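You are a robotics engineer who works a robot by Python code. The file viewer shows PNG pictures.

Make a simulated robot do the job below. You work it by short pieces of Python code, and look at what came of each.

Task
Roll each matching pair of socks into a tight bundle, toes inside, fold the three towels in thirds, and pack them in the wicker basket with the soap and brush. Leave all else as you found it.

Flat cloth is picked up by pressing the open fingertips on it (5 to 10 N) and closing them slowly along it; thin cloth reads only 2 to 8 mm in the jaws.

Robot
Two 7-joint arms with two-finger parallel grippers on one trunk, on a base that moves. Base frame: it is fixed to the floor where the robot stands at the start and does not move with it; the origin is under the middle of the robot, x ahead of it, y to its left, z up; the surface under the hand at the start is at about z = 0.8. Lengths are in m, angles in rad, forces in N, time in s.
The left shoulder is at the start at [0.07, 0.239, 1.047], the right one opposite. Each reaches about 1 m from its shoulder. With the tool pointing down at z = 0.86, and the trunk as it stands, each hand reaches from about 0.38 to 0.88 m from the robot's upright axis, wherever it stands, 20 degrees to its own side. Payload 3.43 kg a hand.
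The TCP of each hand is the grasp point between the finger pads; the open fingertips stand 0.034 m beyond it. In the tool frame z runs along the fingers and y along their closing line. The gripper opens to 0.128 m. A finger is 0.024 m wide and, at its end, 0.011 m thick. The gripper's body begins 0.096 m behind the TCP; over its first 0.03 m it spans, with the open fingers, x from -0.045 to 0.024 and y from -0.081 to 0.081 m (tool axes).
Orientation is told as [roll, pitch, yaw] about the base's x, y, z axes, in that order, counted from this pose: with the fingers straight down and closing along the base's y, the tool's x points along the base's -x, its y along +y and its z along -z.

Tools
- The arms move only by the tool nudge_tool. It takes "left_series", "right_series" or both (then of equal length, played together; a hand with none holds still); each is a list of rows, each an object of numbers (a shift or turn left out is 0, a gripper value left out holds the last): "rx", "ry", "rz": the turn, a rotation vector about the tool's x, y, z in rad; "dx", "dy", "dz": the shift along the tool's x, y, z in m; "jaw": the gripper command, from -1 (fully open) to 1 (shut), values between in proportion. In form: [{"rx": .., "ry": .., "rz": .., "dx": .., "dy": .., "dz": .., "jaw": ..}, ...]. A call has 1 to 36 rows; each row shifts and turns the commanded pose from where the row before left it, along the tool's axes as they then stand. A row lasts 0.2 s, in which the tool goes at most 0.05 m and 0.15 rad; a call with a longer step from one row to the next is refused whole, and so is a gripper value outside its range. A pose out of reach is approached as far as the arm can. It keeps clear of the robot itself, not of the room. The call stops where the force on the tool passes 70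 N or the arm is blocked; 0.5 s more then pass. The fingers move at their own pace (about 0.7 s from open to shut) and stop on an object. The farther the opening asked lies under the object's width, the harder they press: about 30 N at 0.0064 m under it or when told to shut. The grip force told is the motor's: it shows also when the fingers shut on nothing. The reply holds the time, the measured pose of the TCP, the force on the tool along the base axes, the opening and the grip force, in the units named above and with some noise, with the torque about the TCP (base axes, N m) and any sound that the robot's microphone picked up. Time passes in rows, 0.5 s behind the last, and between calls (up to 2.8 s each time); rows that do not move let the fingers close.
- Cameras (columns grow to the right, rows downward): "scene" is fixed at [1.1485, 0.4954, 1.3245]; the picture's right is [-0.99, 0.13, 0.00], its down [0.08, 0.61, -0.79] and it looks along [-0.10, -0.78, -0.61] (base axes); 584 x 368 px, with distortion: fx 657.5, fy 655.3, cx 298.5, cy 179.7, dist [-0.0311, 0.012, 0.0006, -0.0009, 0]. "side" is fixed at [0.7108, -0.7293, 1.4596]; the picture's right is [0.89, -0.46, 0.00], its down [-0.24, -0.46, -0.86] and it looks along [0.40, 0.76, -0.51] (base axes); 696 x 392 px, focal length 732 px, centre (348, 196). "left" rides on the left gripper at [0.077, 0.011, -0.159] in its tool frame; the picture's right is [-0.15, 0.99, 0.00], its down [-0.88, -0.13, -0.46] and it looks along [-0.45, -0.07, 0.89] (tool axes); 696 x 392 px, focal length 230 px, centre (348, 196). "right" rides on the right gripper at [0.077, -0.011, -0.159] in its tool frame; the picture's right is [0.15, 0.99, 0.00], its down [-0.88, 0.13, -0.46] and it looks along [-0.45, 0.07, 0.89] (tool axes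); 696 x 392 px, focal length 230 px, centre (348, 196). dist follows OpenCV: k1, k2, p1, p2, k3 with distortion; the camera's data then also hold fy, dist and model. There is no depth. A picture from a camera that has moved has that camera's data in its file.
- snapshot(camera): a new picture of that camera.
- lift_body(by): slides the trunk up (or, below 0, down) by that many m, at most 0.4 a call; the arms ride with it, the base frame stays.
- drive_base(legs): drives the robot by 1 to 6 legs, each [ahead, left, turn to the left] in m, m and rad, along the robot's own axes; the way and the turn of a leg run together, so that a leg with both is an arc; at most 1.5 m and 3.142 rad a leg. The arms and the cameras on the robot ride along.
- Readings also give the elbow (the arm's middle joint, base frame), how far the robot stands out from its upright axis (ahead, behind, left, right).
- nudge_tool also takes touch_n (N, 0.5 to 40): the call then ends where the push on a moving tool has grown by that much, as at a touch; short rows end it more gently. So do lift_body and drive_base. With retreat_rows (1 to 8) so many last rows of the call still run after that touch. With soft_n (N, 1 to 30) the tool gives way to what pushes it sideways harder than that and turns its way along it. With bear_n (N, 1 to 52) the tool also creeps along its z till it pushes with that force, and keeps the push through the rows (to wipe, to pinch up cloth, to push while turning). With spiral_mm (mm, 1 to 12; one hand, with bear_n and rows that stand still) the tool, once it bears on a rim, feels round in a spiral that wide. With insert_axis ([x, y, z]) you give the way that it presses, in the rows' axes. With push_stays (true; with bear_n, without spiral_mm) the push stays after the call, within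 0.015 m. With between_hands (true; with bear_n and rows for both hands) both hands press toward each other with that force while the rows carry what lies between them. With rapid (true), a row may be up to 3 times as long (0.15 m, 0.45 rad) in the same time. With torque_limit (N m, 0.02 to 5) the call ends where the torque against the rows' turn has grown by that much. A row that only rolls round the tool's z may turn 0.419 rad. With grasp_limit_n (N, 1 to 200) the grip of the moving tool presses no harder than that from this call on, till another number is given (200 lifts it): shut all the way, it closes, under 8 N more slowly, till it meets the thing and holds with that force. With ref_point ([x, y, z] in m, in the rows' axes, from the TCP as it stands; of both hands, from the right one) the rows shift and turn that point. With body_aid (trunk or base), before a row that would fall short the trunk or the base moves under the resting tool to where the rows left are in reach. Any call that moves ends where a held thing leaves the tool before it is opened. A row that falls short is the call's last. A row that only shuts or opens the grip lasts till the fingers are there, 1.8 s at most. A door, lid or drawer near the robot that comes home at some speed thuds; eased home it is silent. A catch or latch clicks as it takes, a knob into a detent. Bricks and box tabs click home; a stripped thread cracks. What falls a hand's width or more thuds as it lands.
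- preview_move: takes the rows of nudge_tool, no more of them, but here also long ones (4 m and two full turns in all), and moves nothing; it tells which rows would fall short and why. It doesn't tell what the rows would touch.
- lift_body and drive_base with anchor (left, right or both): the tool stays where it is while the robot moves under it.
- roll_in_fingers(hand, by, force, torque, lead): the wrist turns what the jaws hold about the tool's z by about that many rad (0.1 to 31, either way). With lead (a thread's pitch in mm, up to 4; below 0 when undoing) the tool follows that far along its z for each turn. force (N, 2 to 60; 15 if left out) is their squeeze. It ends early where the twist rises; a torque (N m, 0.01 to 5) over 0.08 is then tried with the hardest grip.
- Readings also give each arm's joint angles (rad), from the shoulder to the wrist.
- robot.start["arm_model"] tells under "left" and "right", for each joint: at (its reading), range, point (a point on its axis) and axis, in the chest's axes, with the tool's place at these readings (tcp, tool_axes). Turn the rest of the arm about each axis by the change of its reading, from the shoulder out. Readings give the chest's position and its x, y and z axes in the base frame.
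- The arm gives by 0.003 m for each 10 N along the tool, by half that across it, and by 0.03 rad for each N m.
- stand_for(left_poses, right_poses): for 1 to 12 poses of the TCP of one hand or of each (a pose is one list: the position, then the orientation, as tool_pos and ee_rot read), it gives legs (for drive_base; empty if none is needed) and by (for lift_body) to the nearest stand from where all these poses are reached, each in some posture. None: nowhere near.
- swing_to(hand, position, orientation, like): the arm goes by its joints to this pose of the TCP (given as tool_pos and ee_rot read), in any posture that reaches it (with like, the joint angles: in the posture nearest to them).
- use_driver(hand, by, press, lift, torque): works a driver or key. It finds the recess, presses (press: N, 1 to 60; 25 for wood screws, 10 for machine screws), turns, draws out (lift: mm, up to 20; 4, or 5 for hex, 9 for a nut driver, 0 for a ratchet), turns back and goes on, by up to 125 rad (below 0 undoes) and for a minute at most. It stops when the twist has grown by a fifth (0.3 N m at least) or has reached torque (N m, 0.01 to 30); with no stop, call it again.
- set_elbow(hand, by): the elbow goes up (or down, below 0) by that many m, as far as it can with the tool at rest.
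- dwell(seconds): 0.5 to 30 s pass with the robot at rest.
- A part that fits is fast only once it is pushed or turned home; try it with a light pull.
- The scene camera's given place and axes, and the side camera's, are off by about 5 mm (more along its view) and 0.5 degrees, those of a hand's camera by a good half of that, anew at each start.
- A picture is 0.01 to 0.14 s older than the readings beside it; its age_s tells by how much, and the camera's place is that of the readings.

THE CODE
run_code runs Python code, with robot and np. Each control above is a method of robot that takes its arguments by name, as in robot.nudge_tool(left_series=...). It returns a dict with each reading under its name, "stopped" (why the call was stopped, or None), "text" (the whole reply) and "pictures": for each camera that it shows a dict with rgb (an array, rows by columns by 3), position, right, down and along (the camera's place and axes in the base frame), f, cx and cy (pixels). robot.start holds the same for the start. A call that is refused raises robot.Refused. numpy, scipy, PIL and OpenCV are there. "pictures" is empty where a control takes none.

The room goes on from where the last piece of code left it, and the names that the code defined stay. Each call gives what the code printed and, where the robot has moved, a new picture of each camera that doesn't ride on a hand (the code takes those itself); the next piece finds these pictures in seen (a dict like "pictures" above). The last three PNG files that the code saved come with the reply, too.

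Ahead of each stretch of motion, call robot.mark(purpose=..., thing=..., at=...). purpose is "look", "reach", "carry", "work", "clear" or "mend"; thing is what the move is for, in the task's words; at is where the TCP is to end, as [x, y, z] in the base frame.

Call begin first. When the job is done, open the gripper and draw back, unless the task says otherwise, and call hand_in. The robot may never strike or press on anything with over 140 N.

Request:
begin()

```text
The code runs in /workdir/runs/start0.
clock: 0.0
left_tool_pos: [0.6309, 0.2859, 1.0377]
left_ee_rot: [0.0, 0.0, 0.0]
left_force: [0.0, 0.0, 0.0]
left_ft_torque: [0.0, 0.0, 0.0]
left_finger_gap: 0.128
left_grip_force: 0.1
left_joint angles: [2.136, 0.712, -1.857, 1.52, 1.983, -1.686, 0.771]
left_elbow: [0.366, 0.496, 1.224]
right_tool_pos: [0.6226, -0.2368, 0.9583]
right_ee_rot: [0.0, 0.002, 0.0]
right_force: [0.0, 0.0, 0.0]
right_ft_torque: [0.0, 0.0, 0.0]
right_finger_gap: 0.128
right_grip_force: 0.0
right_joint angles: [1.871, 0.707, -1.621, 1.663, -1.332, 1.691, -2.176]
right_elbow: [0.402, -0.493, 1.148]
trunk travel left (down, up): [-0.527, 0.413]
robot x, y, heading: [-0.0003, -0.0026, -0.001]
stands out: [0.69, 0.3, 0.58, 0.57]
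chest position: [0.0046, 0.0001, 1.047]
chest axes: [[1.0, 0.0, -0.0044], [0.0, 1.0, -0.0001], [0.0044, 0.0001, 1.0]]
at 0 s; pictures: scene, side
```

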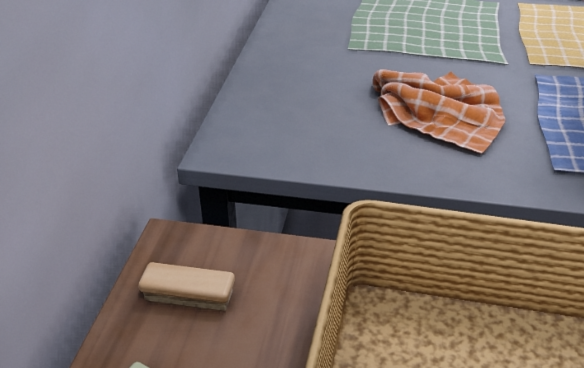

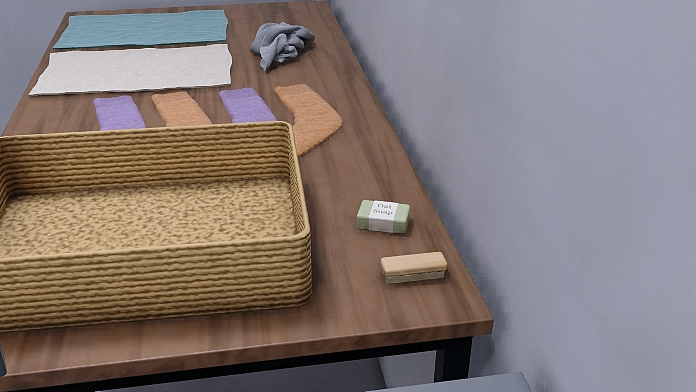

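```python
import numpy as np, cv2
from PIL import Image
print(robot.start.keys())
P={}
for c in ['scene','side','left','right']:
    r=robot.snapshot(camera=c)
    P[c]=r['pictures'][c]
    print(c,{k:v for k,v in P[c].items() if k!='rgb'})
def save(p,name,s=2):
    im=Image.fromarray(p['rgb'] if isinstance(p,dict) else p)
    im=im.resize((int(im.width*s),int(im.height*s)),Image.LANCZOS); im.save(name)
save(P['side'],'side.png');save(P['left'],'left.png');save(P['right'],'right.png')
print(robot.start['arm_model'])
print([m for m in dir(robot) if not m.startswith('_')])
```

```text
dict_keys(['stopped', 'text', 'clock', 'left_tool_pos', 'left_ee_rot', 'left_force', 'left_ft_torque', 'left_finger_gap', 'left_grip_force', 'left_joint angles', 'left_elbow', 'right_tool_pos', 'right_ee_rot', 'right_force', 'right_ft_torque', 'right_finger_gap', 'right_grip_force', 'right_joint angles', 'right_elbow', 'trunk travel left (down, up)', 'robot x, y, heading', 'stands out', 'chest position', 'chest axes', 'pictures', 'arm_model'])
scene {'position': array([1.1485, 0.4954, 1.3245]), 'right': array([-0.9918,  0.1278,  0.    ]), 'down': array([ 0.0782,  0.607 , -0.7909]), 'along': array([-0.1011, -0.7844, -0.612 ]), 'f': 657.5, 'cx': 298.5, 'cy': 179.7, 'fy': 655.3, 'dist': array([-0.0311,  0.012 ,  0.0006, -0.0009,  0.    ]), 'model': 'radial', 'age_s': 0.048}
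side {'position': array([ 0.7108, -0.7293,  1.4596]), 'right': array([ 0.8879, -0.4599,  0.    ]), 'down': array([-0.2357, -0.4551, -0.8587]), 'along': array([ 0.395 ,  0.7625, -0.5125]), 'f': 731.5, 'cx': 348.0, 'cy': 196.0, 'age_s': 0.044}
left {'position': array([0.5539, 0.2975, 1.196 ]), 'right': array([ 1.452e-01,  9.894e-01, -2.000e-04]), 'down': array([ 0.8808, -0.1291,  0.4557]), 'along': array([ 0.4508, -0.0663, -0.8902]), 'f': 230.1, 'cx': 348.0, 'cy': 196.0, 'age_s': 0.051}
right {'position': array([ 0.5457, -0.2476,  1.1169]), 'right': array([-1.469e-01,  9.891e-01, -5.000e-04]), 'down': array([0.8807, 0.131 , 0.4553]), 'along': array([ 0.4504,  0.0664, -0.8904]), 'f': 230.1, 'cx': 348.0, 'cy': 196.0, 'age_s': 0.022}
{'left': {'at': [2.13628, 0.71279, -1.85755, 1.51983, 1.98234, -1.68669, 0.77074], 'range': [[-1.15192, 2.96706], [-0.40143, 2.56563], [-2.56563, 2.56563], [0.03491, 2.51327], [-2.86234, 2.86234], [-2.00713, 2.00713], [-3.00197, 3.00197]], 'point': [[0.0654, 0.1632, 0.0007], [0.0654, 0.2393, 0.0007], [0.1473, 0.3234, 0.0531], [0.3605, 0.4958, 0.1788], [0.4569, 0.4438, 0.205], [0.6199, 0.2855, 0.2326], [0.6203, 0.2856, 0.1776]], 'axis': [[0.0, -1.0, -0.0001], [-0.5395, -0.0001, 0.842], [-0.637, -0.6539, -0.4082], [0.3618, 0.214, -0.9074], [-0.7122, 0.6915, -0.1208], [-0.6961, -0.7179, -0.006], [-0.008, -0.0006, 1.0]], 'slides': [False, False, False, False, False, False, False], 'tcp': [0.6218, 0.2857, -0.0034], 'tool_axes': [[-1.0, -0.0007, -0.008], [-0.0007, 1.0, 0.0006], [0.008, 0.0006, -1.0]]}, 'right': {'at': [1.87064, 0.70686, -1.62054, 1.66295, -1.33221, 1.6914, -2.1766], 'range': [[-1.15192, 2.96706], [-0.40143, 2.56563], [-2.56563, 2.56563], [0.03491, 2.51327], [-2.86234, 2.86234], [-2.00713, 2.00713], [-3.00197, 3.00197]], 'point': [[0.0654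, -0.1634, 0.0006], [0.0654, -0.2395, 0.0006], [0.1586, -0.323, 0.0299], [0.3969, -0.493, 0.103], [0.4832, -0.4239, 0.1243], [0.6123, -0.2371, 0.153], [0.6127, -0.2371, 0.098]], 'axis': [[0.0, -1.0, -0.0001], [0.2996, 0.0001, -0.9541], [0.7255, -0.6494, 0.2278], [-0.2684, 0.0378, 0.9626], [0.5643, 0.816, 0.1253], [-0.8221, 0.5693, -0.006], [0.0077, 0.0006, -1.0]], 'slides': [False, False, False, False, False, False, False], 'tcp': [0.6141, -0.237, -0.083], 'tool_axes': [[-1.0, 0.0, -0.0077], [-0.0001, 1.0, 0.0006], [0.0077, 0.0006, -1.0]]}}
['Refused', 'start']
at 0 s; pictures: side.png, left.png, right.png
```

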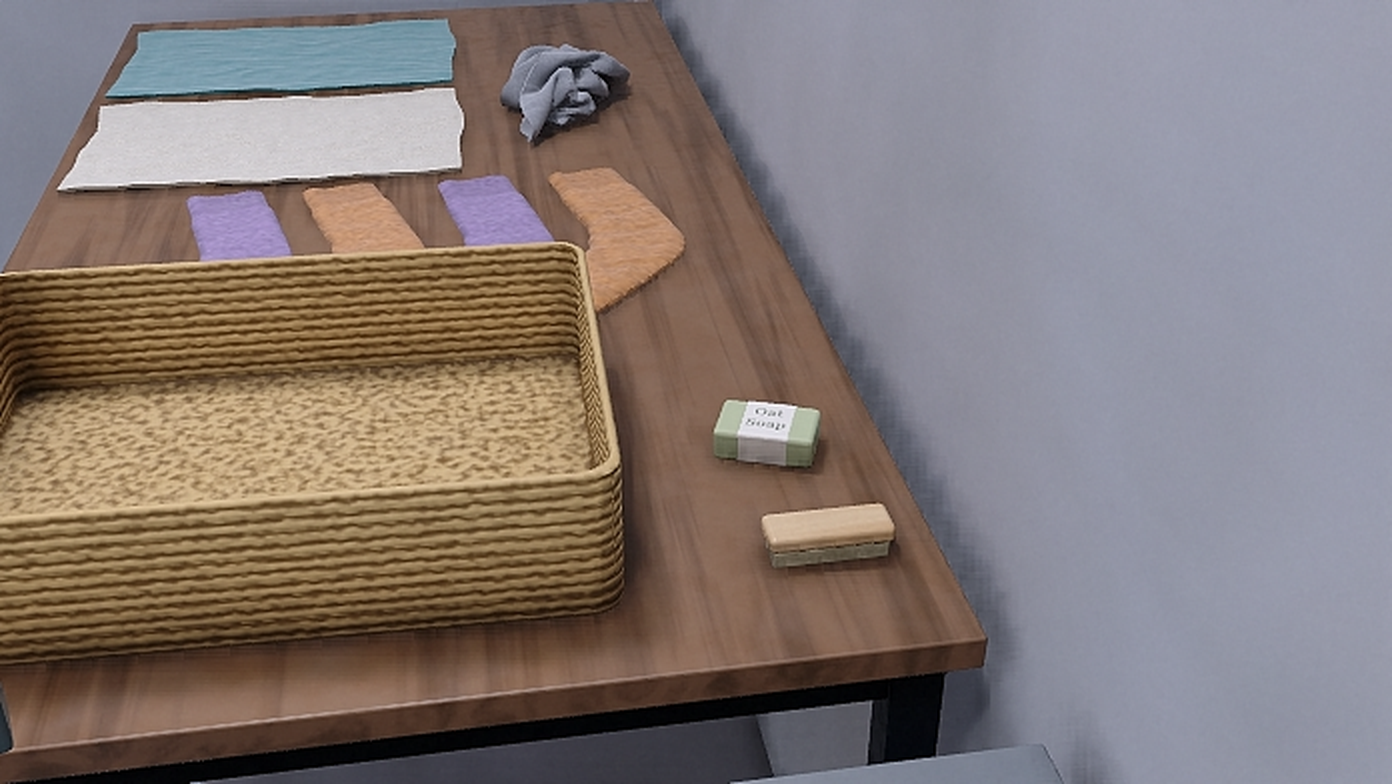

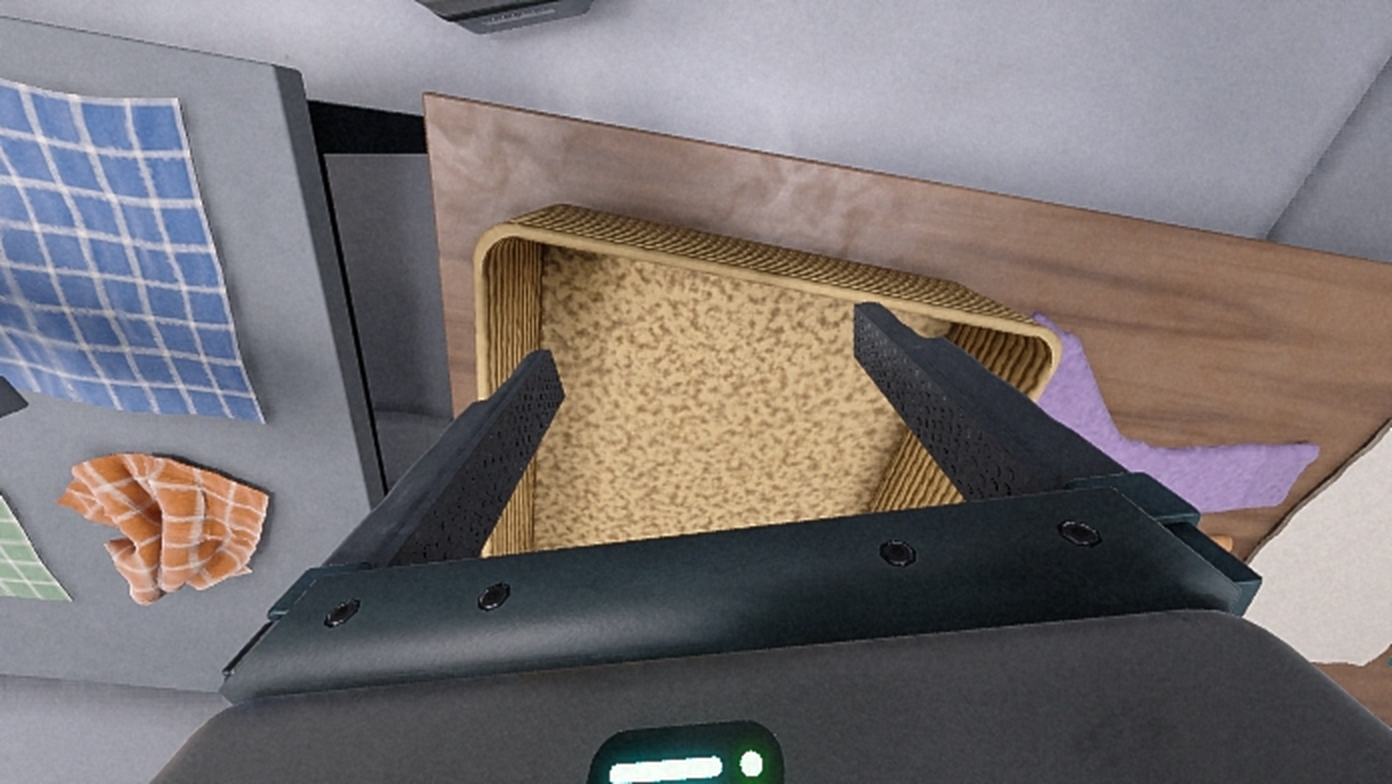

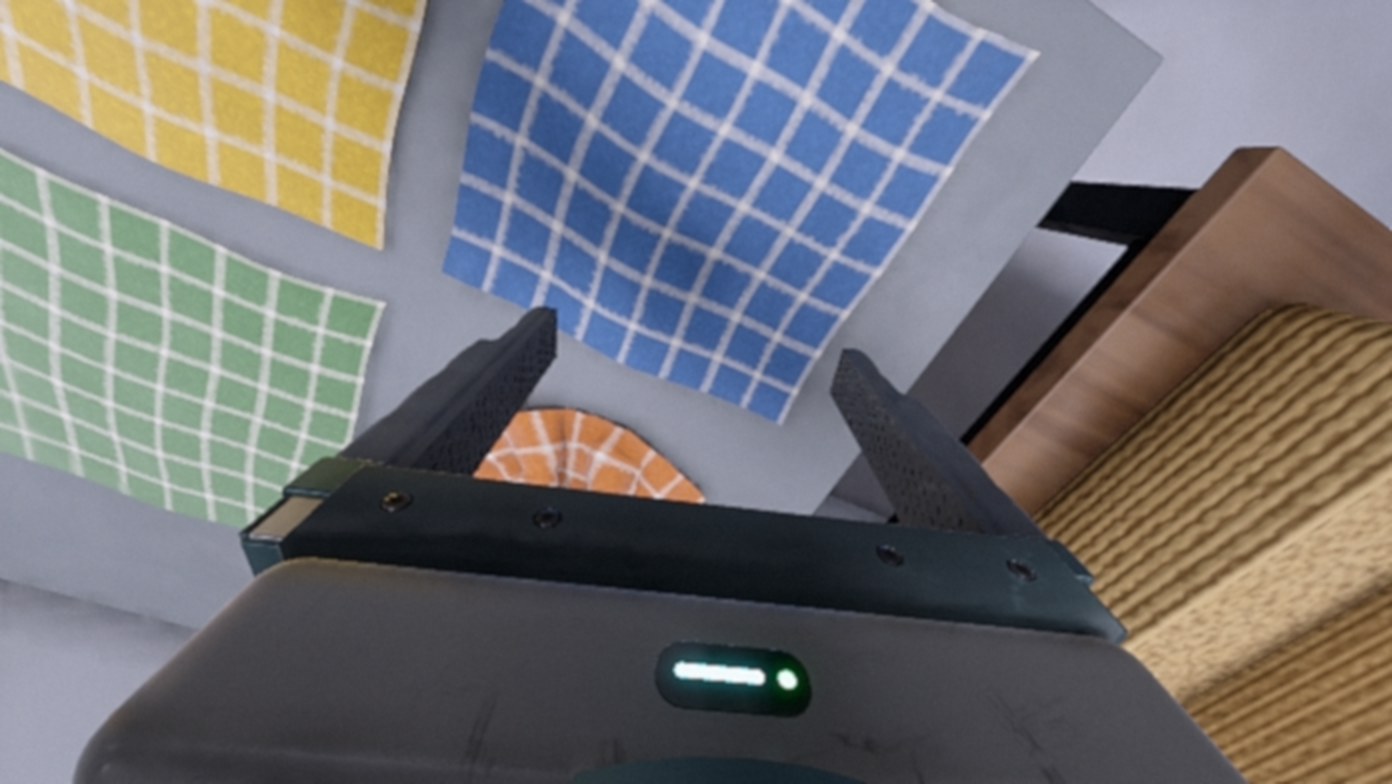

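```python
def ray(p,u,v):
    f=p['f'];fy=p.get('fy',f)
    if 'dist' in p:
        K=np.array([[f,0,p['cx']],[0,fy,p['cy']],[0,0,1]])
        x,y=cv2.undistortPoints(np.array([[[u,v]]],float),K,np.array(p['dist']))[0,0]
    else: x,y=(u-p['cx'])/f,(v-p['cy'])/fy
    d=np.array(p['along'])+x*np.array(p['right'])+y*np.array(p['down'])
    return np.array(p['position']),d/np.linalg.norm(d)
def onz(p,u,v,z):
    o,d=ray(p,u,v); return o+d*(z-o[2])/d[2]
def proj(p,X):
    X=np.asarray(X,float)-p['position']
    z=X@p['along'];x=X@p['right']/z;y=X@p['down']/z
    if 'dist' in p:
        k1,k2,p1,p2,k3=p['dist'];r2=x*x+y*y;k=1+k1*r2+k2*r2*r2+k3*r2**3
        x,y=x*k+2*p1*x*y+p2*(r2+2*x*x),y*k+p1*(r2+2*y*y)+2*p2*x*y
    u=p['f']*x+p['cx'];v=p.get('fy',p['f'])*y+p['cy']
    u=np.where(z>0.01,u,-1e4)
    return np.stack([u,v],-1)
def tri(*obs):
    A=np.zeros((3,3));b=np.zeros(3)
    for p,u,v in obs:
        o,d=ray(p,u,v);M=np.eye(3)-np.outer(d,d);A+=M;b+=M@o
    X=np.linalg.solve(A,b)
    return X.round(4),[np.round(proj(p,X)-[u,v],1) for p,u,v in obs]
def top(p,z,x0,x1,y0,y1,res=0.001,grid=0.05,name=None):
    # picture up = +x, picture left = +y
    xs=np.arange(x1,x0,-res);ys=np.arange(y1,y0,-res)
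    X,Y=np.meshgrid(xs,ys,indexing='ij')
    uv=proj(p,np.stack([X,Y,np.full_like(X,z)],-1)).astype(np.float32)
    im=cv2.remap(p['rgb'],uv[...,0],uv[...,1],cv2.INTER_CUBIC)
    im=np.ascontiguousarray(im)
    if grid:
        ov=im.copy()
        for x in np.arange(np.ceil(x0/grid)*grid,x1,grid):
            r=int(round((x1-x)/res));cv2.line(ov,(0,r),(im.shape[1],r),(255,255,0),1)
        for y in np.arange(np.ceil(y0/grid)*grid,y1,grid):
            c=int(round((y1-y)/res));cv2.line(ov,(c,0),(c,im.shape[0]),(255,255,0),1)
        im=cv2.addWeighted(ov,0.25,im,0.75,0)
        for x in np.arange(np.ceil(x0/grid)*grid,x1,grid):
            r=int(round((x1-x)/res));cv2.putText(im,'%.2f'%x,(2,r-2),0,0.4,(255,255,0),1)
        for y in np.arange(np.ceil(y0/grid)*grid,y1,grid):
            c=int(round((y1-y)/res));cv2.putText(im,'%.2f'%y,(c+2,12),0,0.4,(255,255,0),1)
    if name: Image.fromarray(im).save(name)
    return im
print('table corner far right',tri((P['side'],493,320),(P['scene'],151,219)))
print('table corner near right',tri((P['left'],212.5,46.5),(P['right'],638,74)))
print('brush',tri((P['side'],413,262),(P['scene'],187,279)))
print('grey corner',tri((P['side'],522,372),(P['scene'],178,169)))
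print('basket rim corner',tri((P['side'],307,235),(P['scene'],348,205)))
print('blue corner',tri((P['left'],132,211),(P['right'],391,212),(P['scene'],555,170)))
top(P['side'],0.8,0.3,1.5,0.0,1.9,res=0.0015,grid=0.1,name='t1.png')
top(P['left'],0.8,0.2,1.5,-0.7,1.5,res=0.0015,grid=0.1,name='t2.png')
```

```text
table corner far right (array([ 1.2491, -0.1283,  0.7942]), [array([ 0.7, -0.4]), array([0.8, 0.4])])
table corner near right (array([0.4861, 0.1065, 0.7948]), [array([0.7, 1.7]), array([ 1.5, -2. ])])
brush (array([1.2015, 0.0062, 0.8222]), [array([ 0.9, -0.4]), array([1.3, 0.5])])
grey corner (array([ 1.2186, -0.227 ,  0.7952]), [array([ 0.1, -0.1]), array([0.1, 0. ])])
basket rim corner (array([1.037 , 0.0165, 0.9144]), [array([ 1. , -0.2]), array([1.4, 0.3])])
blue corner (array([ 0.7215, -0.1531,  0.8053]), [array([ 2.1, -0.9]), array([0., 0.]), array([-0.4, -2.5])])
at 0 s; pictures: t1.png, t2.png
```

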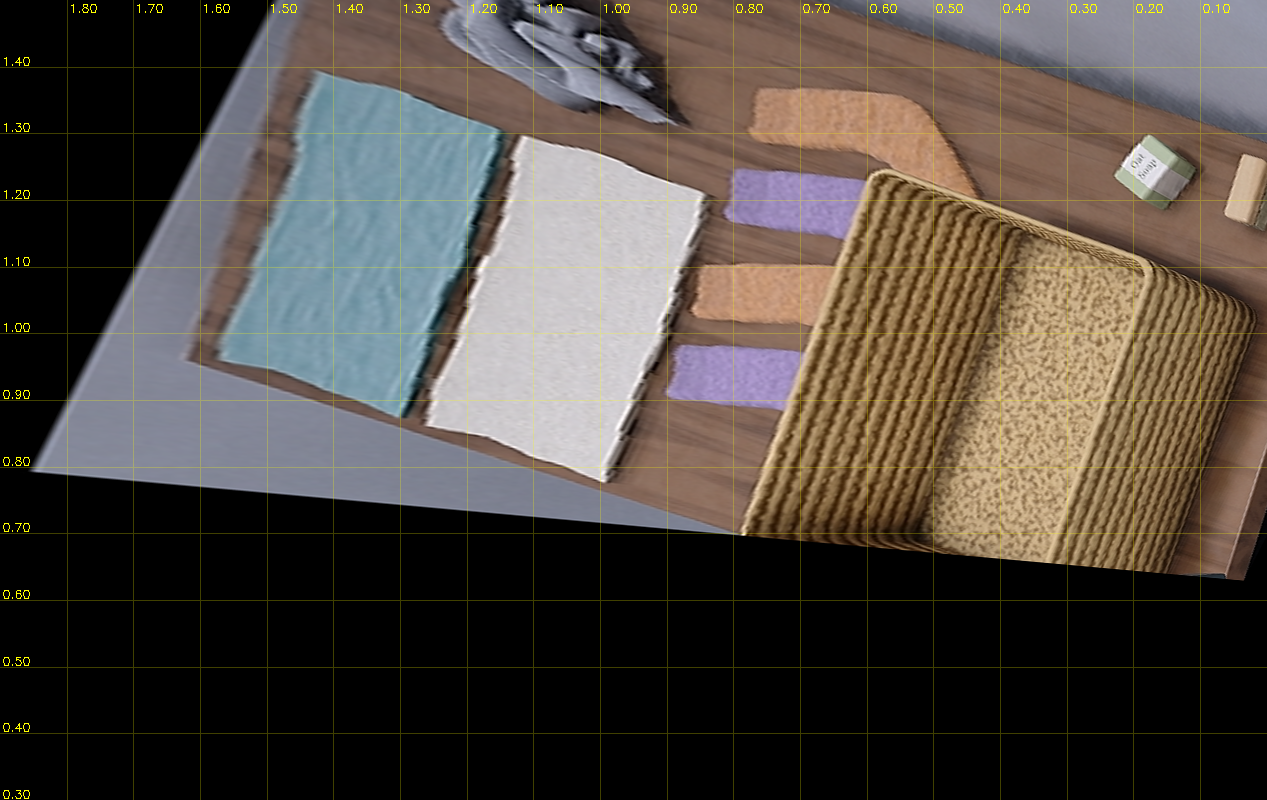

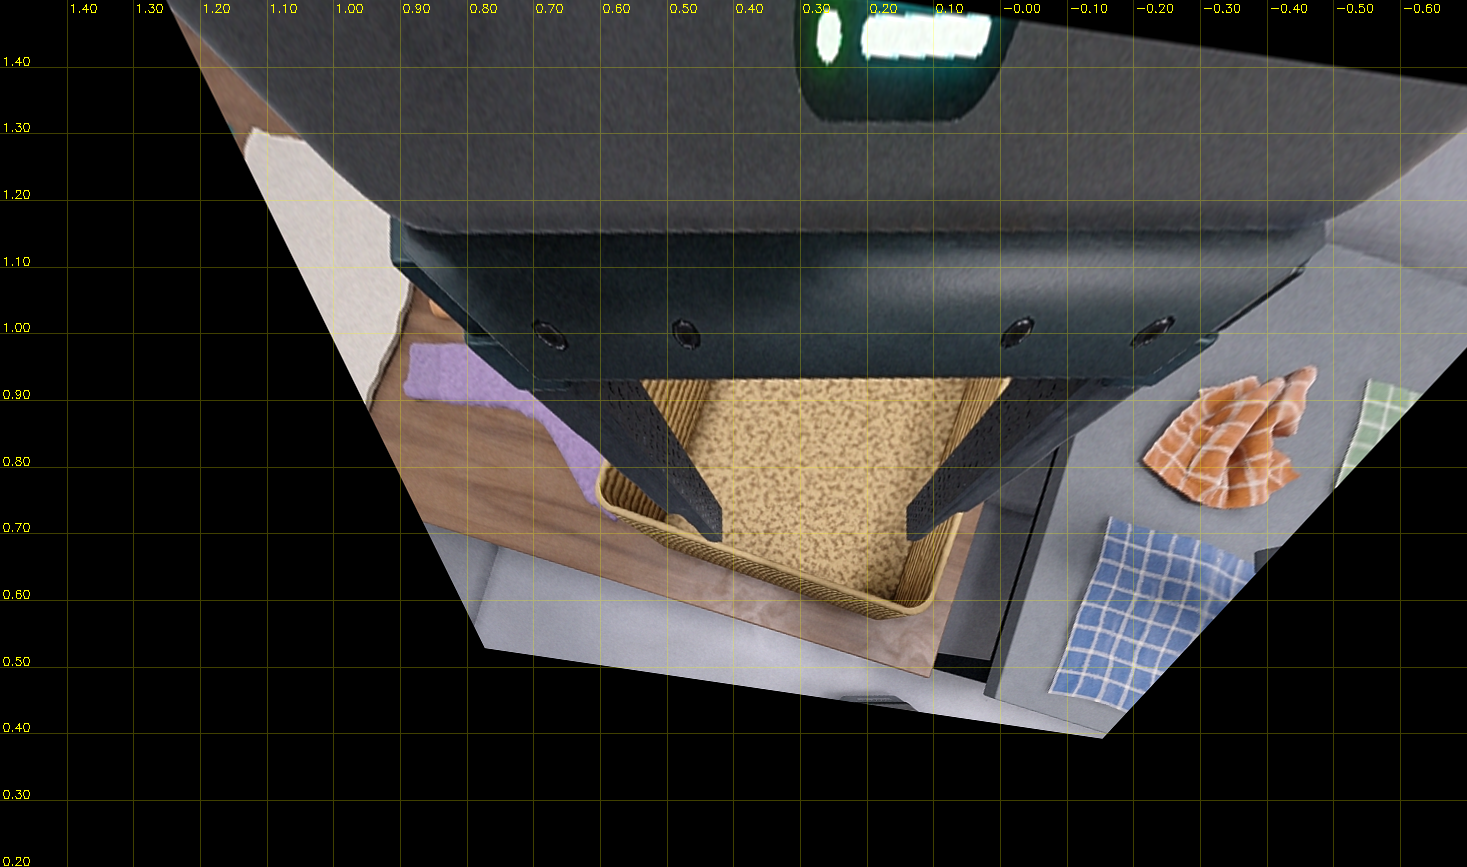

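```python
ZT=0.795
pts={'nearR':np.array([0.4861,0.1065]),'farR':np.array([1.2491,-0.1283]),'nearL':onz(P['side'],68,12,ZT)[:2],'farL':onz(P['side'],328,1.5,ZT)[:2]}
print(pts)
for a,b in [('nearR','farR'),('nearR','nearL'),('farR','farL')]:
    d=pts[b]-pts[a];print(a,b,np.linalg.norm(d),np.degrees(np.arctan2(d[1],d[0])))
TH=np.radians(-17.2);O=np.array([0.486,0.1065,0])
RT=np.array([[np.cos(TH),-np.sin(TH),0],[np.sin(TH),np.cos(TH),0],[0,0,1]])
def T2B(q): return np.asarray(q,float)@RT.T+O
def B2T(q): return (np.asarray(q,float)-O)@RT
def ttop(p,z,x0,x1,y0,y1,res=0.001,grid=0.05,name=None):
    xs=np.arange(x1,x0,-res);ys=np.arange(y1,y0,-res)
    X,Y=np.meshgrid(xs,ys,indexing='ij')
    uv=proj(p,T2B(np.stack([X,Y,np.full_like(X,z)],-1))).astype(np.float32)
    im=np.ascontiguousarray(cv2.remap(p['rgb'],uv[...,0],uv[...,1],cv2.INTER_CUBIC))
    if grid:
        ov=im.copy()
        gx=np.arange(np.ceil(x0/grid-1e-6)*grid,x1,grid);gy=np.arange(np.ceil(y0/grid-1e-6)*grid,y1,grid)
        for x in gx:
            r=int(round((x1-x)/res));cv2.line(ov,(0,r),(im.shape[1],r),(255,255,0),1)
        for y in gy:
            c=int(round((y1-y)/res));cv2.line(ov,(c,0),(c,im.shape[0]),(255,255,0),1)
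        im=cv2.addWeighted(ov,0.25,im,0.75,0)
        for x in gx:
            r=int(round((x1-x)/res));cv2.putText(im,'%.2f'%x,(2,r-2),0,0.4,(255,255,0),1)
        for y in gy:
            c=int(round((y1-y)/res));cv2.putText(im,'%.2f'%y,(c+2,12),0,0.4,(255,255,0),1)
    if name: Image.fromarray(im).save(name)
    return im
ttop(P['side'],ZT+0.003,-0.1,0.9,-0.1,1.7,res=0.0012,grid=0.1,name='t1.png')
def crop(p,u0,u1,v0,v1,s,name):
    save(np.ascontiguousarray(p['rgb'][v0:v1,u0:u1]),name,s)
crop(P['side'],20,360,0,170,4,'c.png')
print(B2T([0,0,0]), B2T(P['side']['position']),B2T(P['scene']['position']))
```

```text
{'nearR': array([0.4861, 0.1065]), 'farR': array([ 1.2491, -0.1283]), 'nearL': array([0.96727009, 1.63097738]), 'farL': array([1.72436722, 1.36633975])}
nearR farR 0.7983107415035828 -17.10483966067666
nearR nearL 1.5986106248203193 72.48276463539763
farR farL 1.5683835407179334 72.3603183540741
[-0.43277238 -0.24545126  0.        ] [ 0.46189936 -0.73194649  1.4596    ] [0.51787105 0.56741434 1.3245    ]
at 0 s; pictures: t1.png, c.png
```

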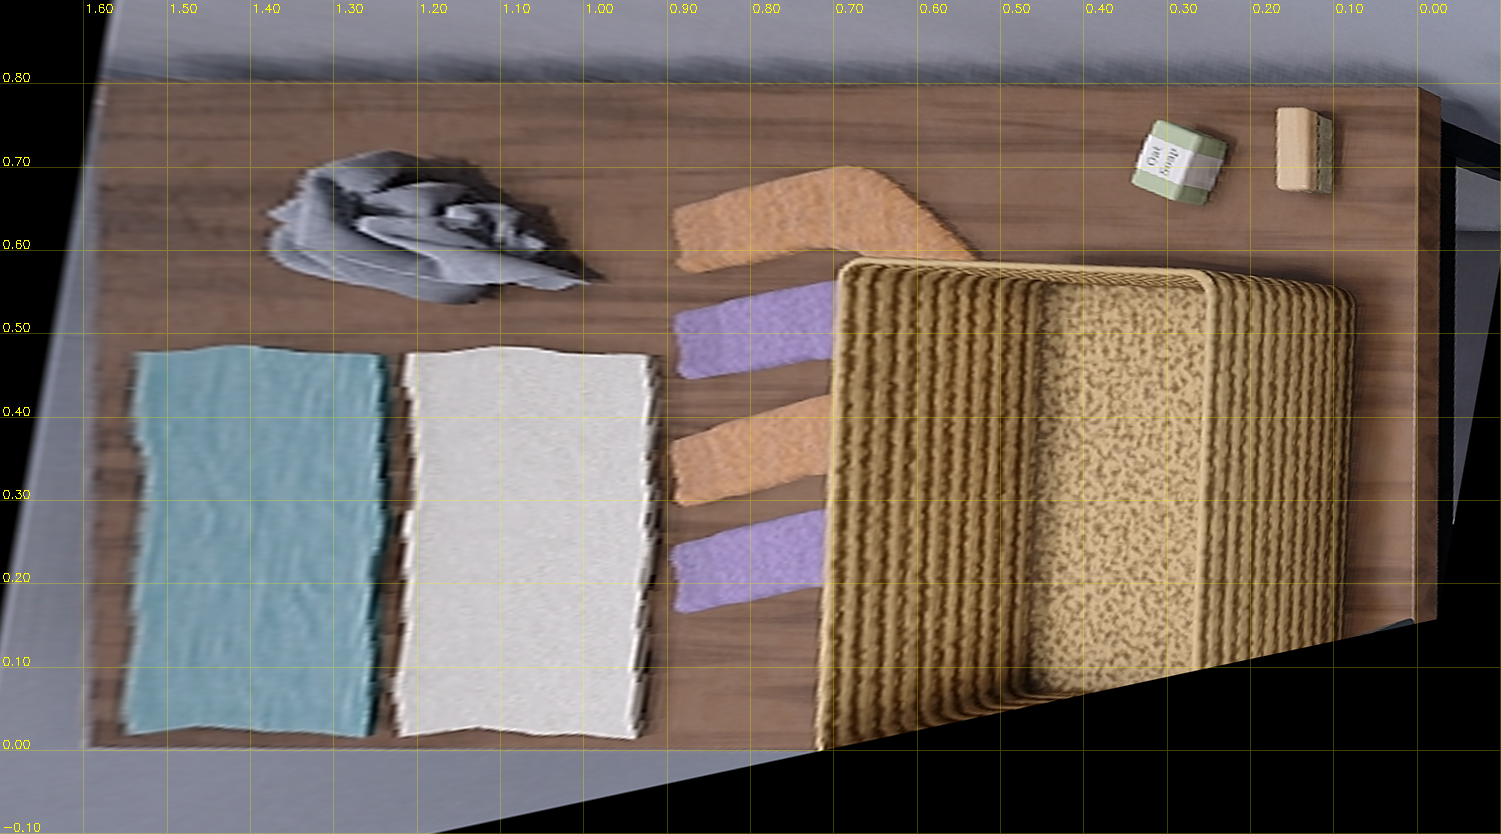

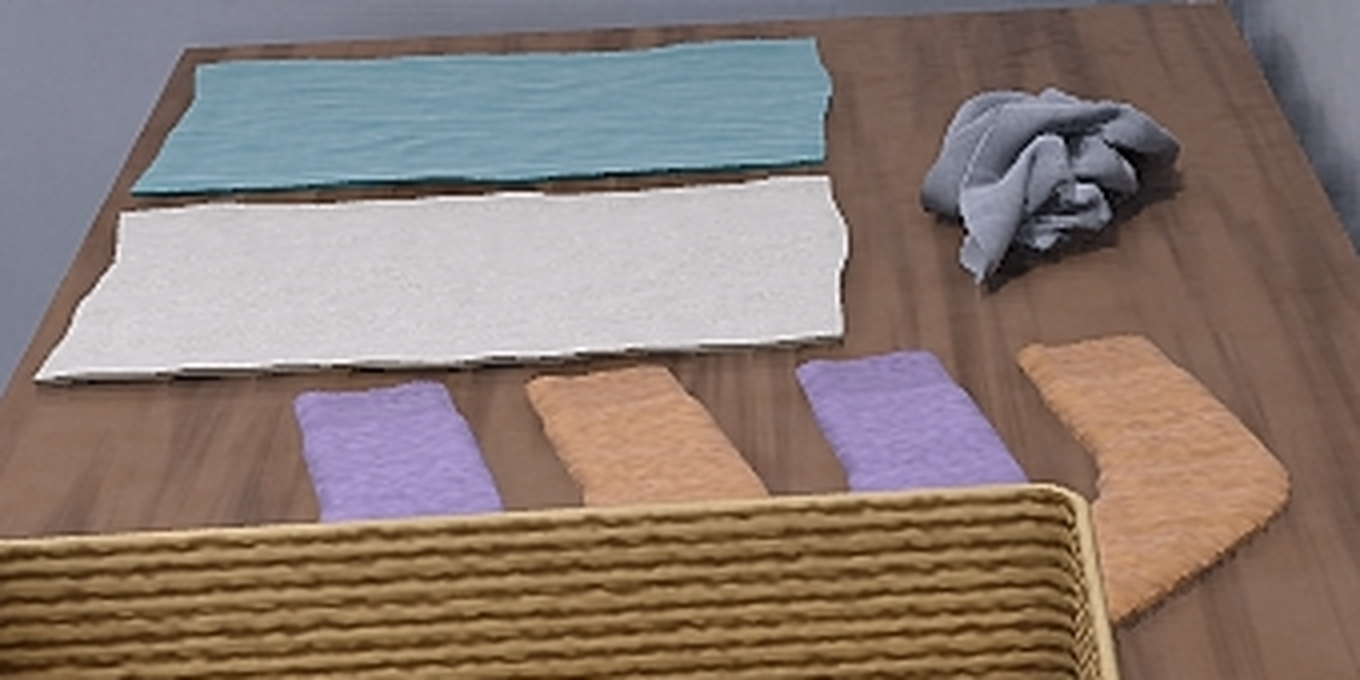

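```python
import time
from scipy.spatial.transform import Rotation as Rot, Slerp
from scipy.optimize import least_squares
AM=robot.start['arm_model']
R0=np.diag([-1.,1,-1])
def rpy2R(e): return Rot.from_euler('xyz',e).as_matrix()@R0
def R2rpy(R): return Rot.from_matrix(R@R0.T).as_euler('xyz')
def rv(v): return Rot.from_rotvec(v).as_matrix()
def Rz(a): return rv([0,0,a])
def Ry(a): return rv([0,a,0])
def Rx(a): return rv([a,0,0])
class Arm:
    def __init__(s,h):
        m=AM[h];s.at=np.array(m['at']);s.rng=np.array(m['range']);s.pt=np.array(m['point']);s.ax=np.array(m['axis']);s.ax/=np.linalg.norm(s.ax,axis=1)[:,None]
        s.tcp=np.array(m['tcp']);U,_,V=np.linalg.svd(np.array(m['tool_axes']).T);s.R=U@V
        s.K=[np.array([[0,-a[2],a[1]],[a[2],0,-a[0]],[-a[1],a[0],0]]) for a in s.ax]
    def fk(s,q,full=False):
        R=np.eye(3);t=np.zeros(3);ps=[];axs=[]
        for i in range(7):
            ps.append(R@s.pt[i]+t);axs.append(R@s.ax[i])
            d=q[i]-s.at[i];K=s.K[i];Ri=np.eye(3)+np.sin(d)*K+(1-np.cos(d))*K@K
            t=t+R@(s.pt[i]-Ri@s.pt[i]);R=R@Ri
        p=R@s.tcp+t
        return (p,R@s.R,np.array(ps),np.array(axs)) if full else (p,R@s.R)
    def ik(s,p,R,q0,it=60,m=0.03):
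        q=np.array(q0,float)
        for k in range(it):
            pp,RR,ps,ax=s.fk(q,True)
            e=np.r_[p-pp,0.3*Rot.from_matrix(R@RR.T).as_rotvec()]
            if np.linalg.norm(e)<2e-4: break
            J=np.vstack([np.cross(ax,pp-ps).T,0.3*ax.T])
            free=np.ones(7)
            for _ in range(3):
                Jf=J*free;dq=Jf.T@np.linalg.solve(Jf@Jf.T+1e-4*np.eye(6),e)
                bad=((q<=s.rng[:,0]+m+1e-6)&(dq<0))|((q>=s.rng[:,1]-m-1e-6)&(dq>0))
                if not bad.any(): break
                free[bad]=0
            dq*=min(1,0.3/max(1e-9,np.abs(dq).max()))
            q=np.clip(q+dq,s.rng[:,0]+m,s.rng[:,1]-m)
        return q,np.linalg.norm(e)
ARM={h:Arm(h) for h in ['left','right']}
S=robot.start
for h in ARM:
    p,R,ps,ax=ARM[h].fk(S[h+'_joint angles'],True)
    C=np.array(S['chest axes']).T
    print(h,C@p+S['chest position'],S[h+'_tool_pos'],np.linalg.norm(ps[3]-ps[1]),np.linalg.norm(ps[5]-ps[3]),np.linalg.norm(p-ps[5]))
def pose6(pT,yaw): return list(T2B(pT))+[0,0,TH+yaw]
for name,l,r in [('soap',None,[pose6([0.70,0.27,0.83],0)]),('socks',[pose6([0.62,0.85,0.83],0),pose6([0.2,0.85,0.83],0)],[pose6([0.58,0.58,0.83],0),pose6([0.12,0.58,0.83],0)])]:
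    kw={}
    if l: kw['left_poses']=l
    if r: kw['right_poses']=r
    x=robot.stand_for(**kw);print(name,x)
```

```text
left [0.62639638 0.2850514  1.04086076] [0.6309, 0.2859, 1.0377] 0.42964621154545585 0.33824382994990937 0.23600773292761604
right [ 0.61834126 -0.23694995  0.96135081] [0.6226, -0.2368, 0.9583] 0.4296978694902312 0.33820403679976696 0.23600688549381763
soap {'stopped': None, 'text': 'legs: [[0.6, 0.525, 0.0]]\nby: 0.1', 'legs': [[0.6, 0.525, 0.0]], 'by': 0.1, 'pictures': {}}
socks {'stopped': None, 'text': 'legs: [[0.675, 0.6, 0.0], [0.0, 0.0, -0.262]]\nby: 0.3', 'legs': [[0.675, 0.6, 0.0], [0.0, 0.0, -0.262]], 'by': 0.3, 'pictures': {}}
at 0 s; pictures: scene, side
```

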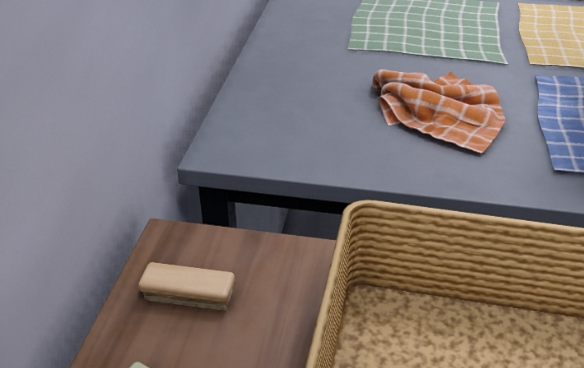

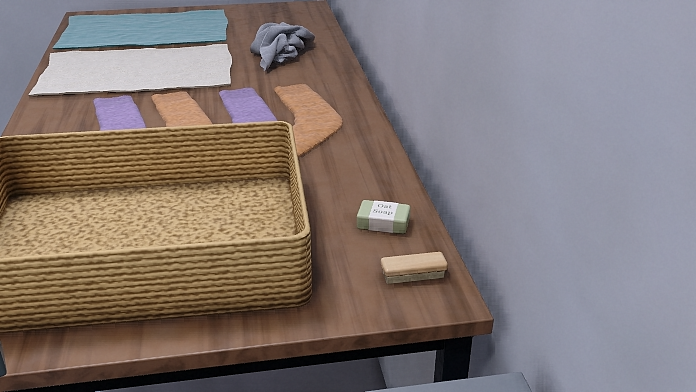

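```python
S=robot.start
def upd(r,show=True):
    global S
    S={**S,**{k:v for k,v in r.items() if k not in('pictures',)}}
    if show: status(r)
    return r
def pose(h): return B2T(S[h+'_tool_pos']),RT.T@rpy2R(S[h+'_ee_rot'])
def base():
    x,y,a=S['robot x, y, heading'];return np.r_[B2T([x,y,0])[:2],a-TH]
def status(r=None):
    if r is not None and r.get('stopped'): print('STOPPED:',r['stopped'])
    if r is not None:
        for ln in r.get('text','').split('\n'):
            if not any(ln.startswith(k) for k in('clock','left_','right_','trunk tr','robot x','stands out','chest ')): print('  >',ln)
    for h in('left','right'):
        p,R=pose(h)
        print(h,'p',p.round(4),'rpy',np.degrees(R2rpy(R)).round(1),'F',(np.array(S[h+'_force'])@RT).round(1),'gap',S[h+'_finger_gap'],'grip',S[h+'_grip_force'],'q',np.round(S[h+'_joint angles'],2))
    print('t',S['clock'],'base',base().round(3),'chest z',S['chest position'][2])
def mark(purpose,thing,pT): robot.mark(purpose=purpose,thing=thing,at=[float(v) for v in T2B(pT).round(3)])
def leg_to(x,y,a=0.0):
    # one arc leg that ends at table pose (x,y,a)
    b=base();d=Rz(-b[2])[:2,:2]@(np.array([x,y])-b[:2]);t=a-b[2]
    if abs(t)>1e-4:
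        V=np.array([[np.sin(t),-(1-np.cos(t))],[1-np.cos(t),np.sin(t)]])/t;d=np.linalg.solve(V,d)
    return [float(d[0]),float(d[1]),float(t)]
def snap(c):
    r=robot.snapshot(camera=c);P[c]=r['pictures'][c];return P[c]
P0=dict(P)
status()
mark('reach','socks',[0.33,1.0,1.19])
t0=time.time()
upd(robot.lift_body(by=0.15))
lg=leg_to(-0.31,0.72,0);print(lg)
upd(robot.drive_base(legs=[lg]))
print(time.time()-t0)
save(snap('left'),'left.png');save(snap('right'),'right.png')
```

```text
left p [0.0854 0.2142 1.0377] rpy [ 0.   0.  17.2] F [0. 0. 0.] gap 0.128 grip 0.1 q [ 2.14  0.71 -1.86  1.52  1.98 -1.69  0.77]
right p [ 0.232  -0.2876  0.9583] rpy [-0.   0.1 17.2] F [0. 0. 0.] gap 0.128 grip 0.0 q [ 1.87  0.71 -1.62  1.66 -1.33  1.69 -2.18]
t 0.0 base [-0.432 -0.248  0.299] chest z 1.047
left p [0.0855 0.2145 1.187 ] rpy [-0.   0.1 17.3] F [ 0.1 -0.1  0. ] gap 0.128 grip 0.2 q [ 2.14  0.71 -1.86  1.52  1.98 -1.69  0.77]
right p [ 0.2324 -0.2875  1.1076] rpy [-0.   0.1 17.2] F [ 0.  -0.1  0.6] gap 0.128 grip 0.1 q [ 1.87  0.71 -1.62  1.66 -1.33  1.69 -2.18]
t 2.5 base [-0.432 -0.248  0.299] chest z 1.1971
[0.2661911991364973, 0.9424971553104814, -0.29919663134302465]
left p [0.3184 1.0105 1.1874] rpy [0.  0.1 0.3] F [-0.2  0.2  0. ] gap 0.128 grip 0.1 q [ 2.14  0.71 -1.86  1.52  1.98 -1.69  0.77]
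right p [0.3121 0.4875 1.108 ] rpy [0.  0.1 0.2] F [-0.3  0.   0.7] gap 0.128 grip 0.1 q [ 1.87  0.71 -1.62  1.66 -1.33  1.69 -2.18]
t 8.1 base [-0.316  0.723  0.004] chest z 1.1972
6.101913213729858
at 8 s; pictures: scene, side, left.png, right.png
```

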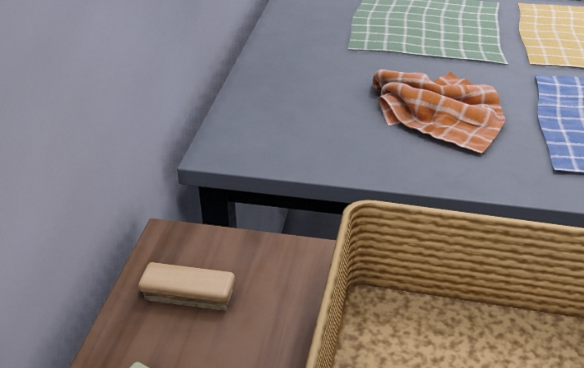

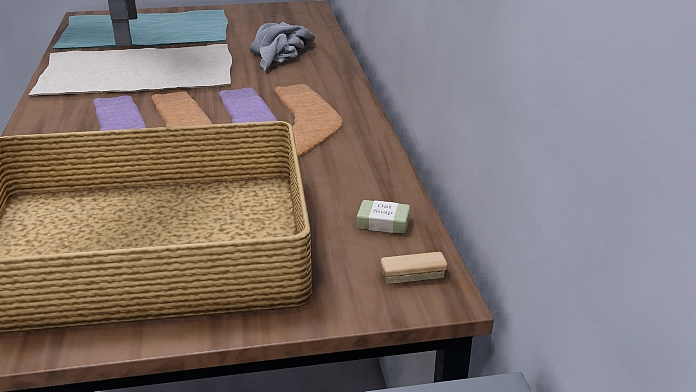

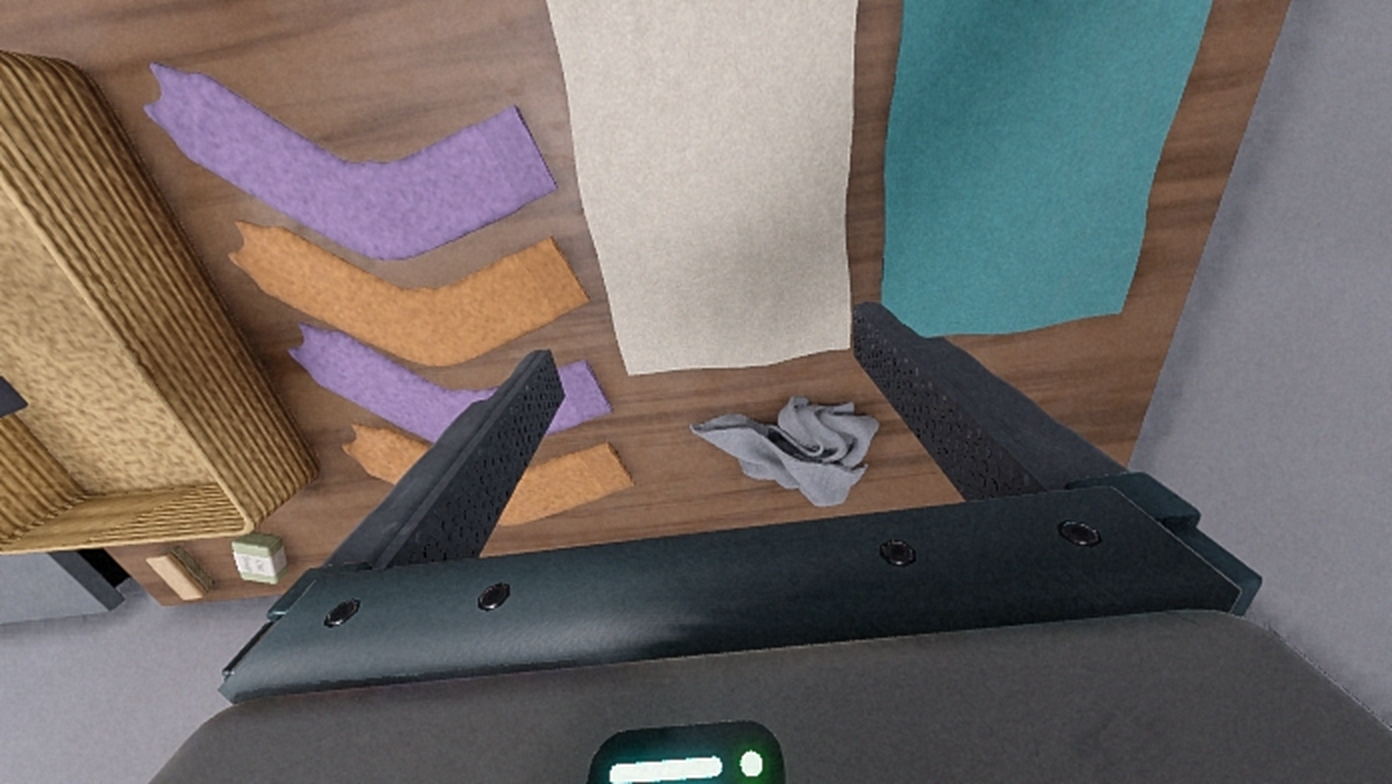

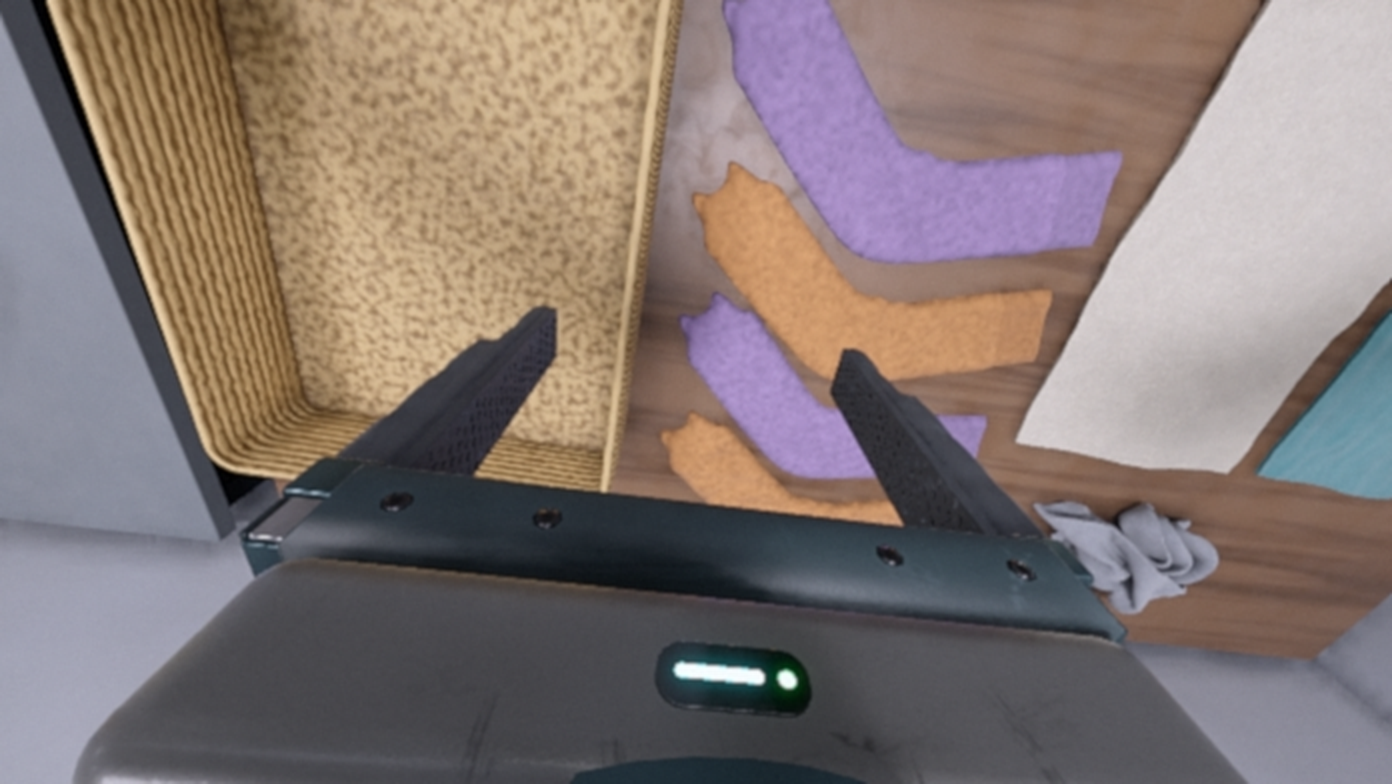

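```python
snap('side')
P1=dict(P)
print('cuff corners',[B2T(tri((P['left'],a/2,b/2),(P['right'],c/2,d/2))[0]).round(4) for a,b,c,d in [(515,106,1120,153),(555,187,1092,245),(552,238,1051,290),(588,300,1037,360),(628,375,1017,441),(243,222,733,163),(230,257,695,197)]])
ttop(P['left'],ZT+0.004,0.0,0.8,0.4,1.4,res=0.0008,grid=0.05,name='t1.png')
ttop(P['right'],ZT+0.004,0.0,0.8,0.4,1.4,res=0.0008,grid=0.05,name='t2.png')
crop(P['left'],330,460,180,270,9,'c.png')
```

```text
cuff corners [array([0.1729, 0.8487, 0.8056]), array([0.2503, 0.8672, 0.8045]), array([0.2991, 0.8493, 0.805 ]), array([0.3736, 0.8721, 0.8055]), array([0.476 , 0.8991, 0.8058]), array([0.2342, 0.5102, 0.8005]), array([0.2671, 0.4803, 0.8079])]
at 8 s; pictures: t1.png, t2.png, c.png
```

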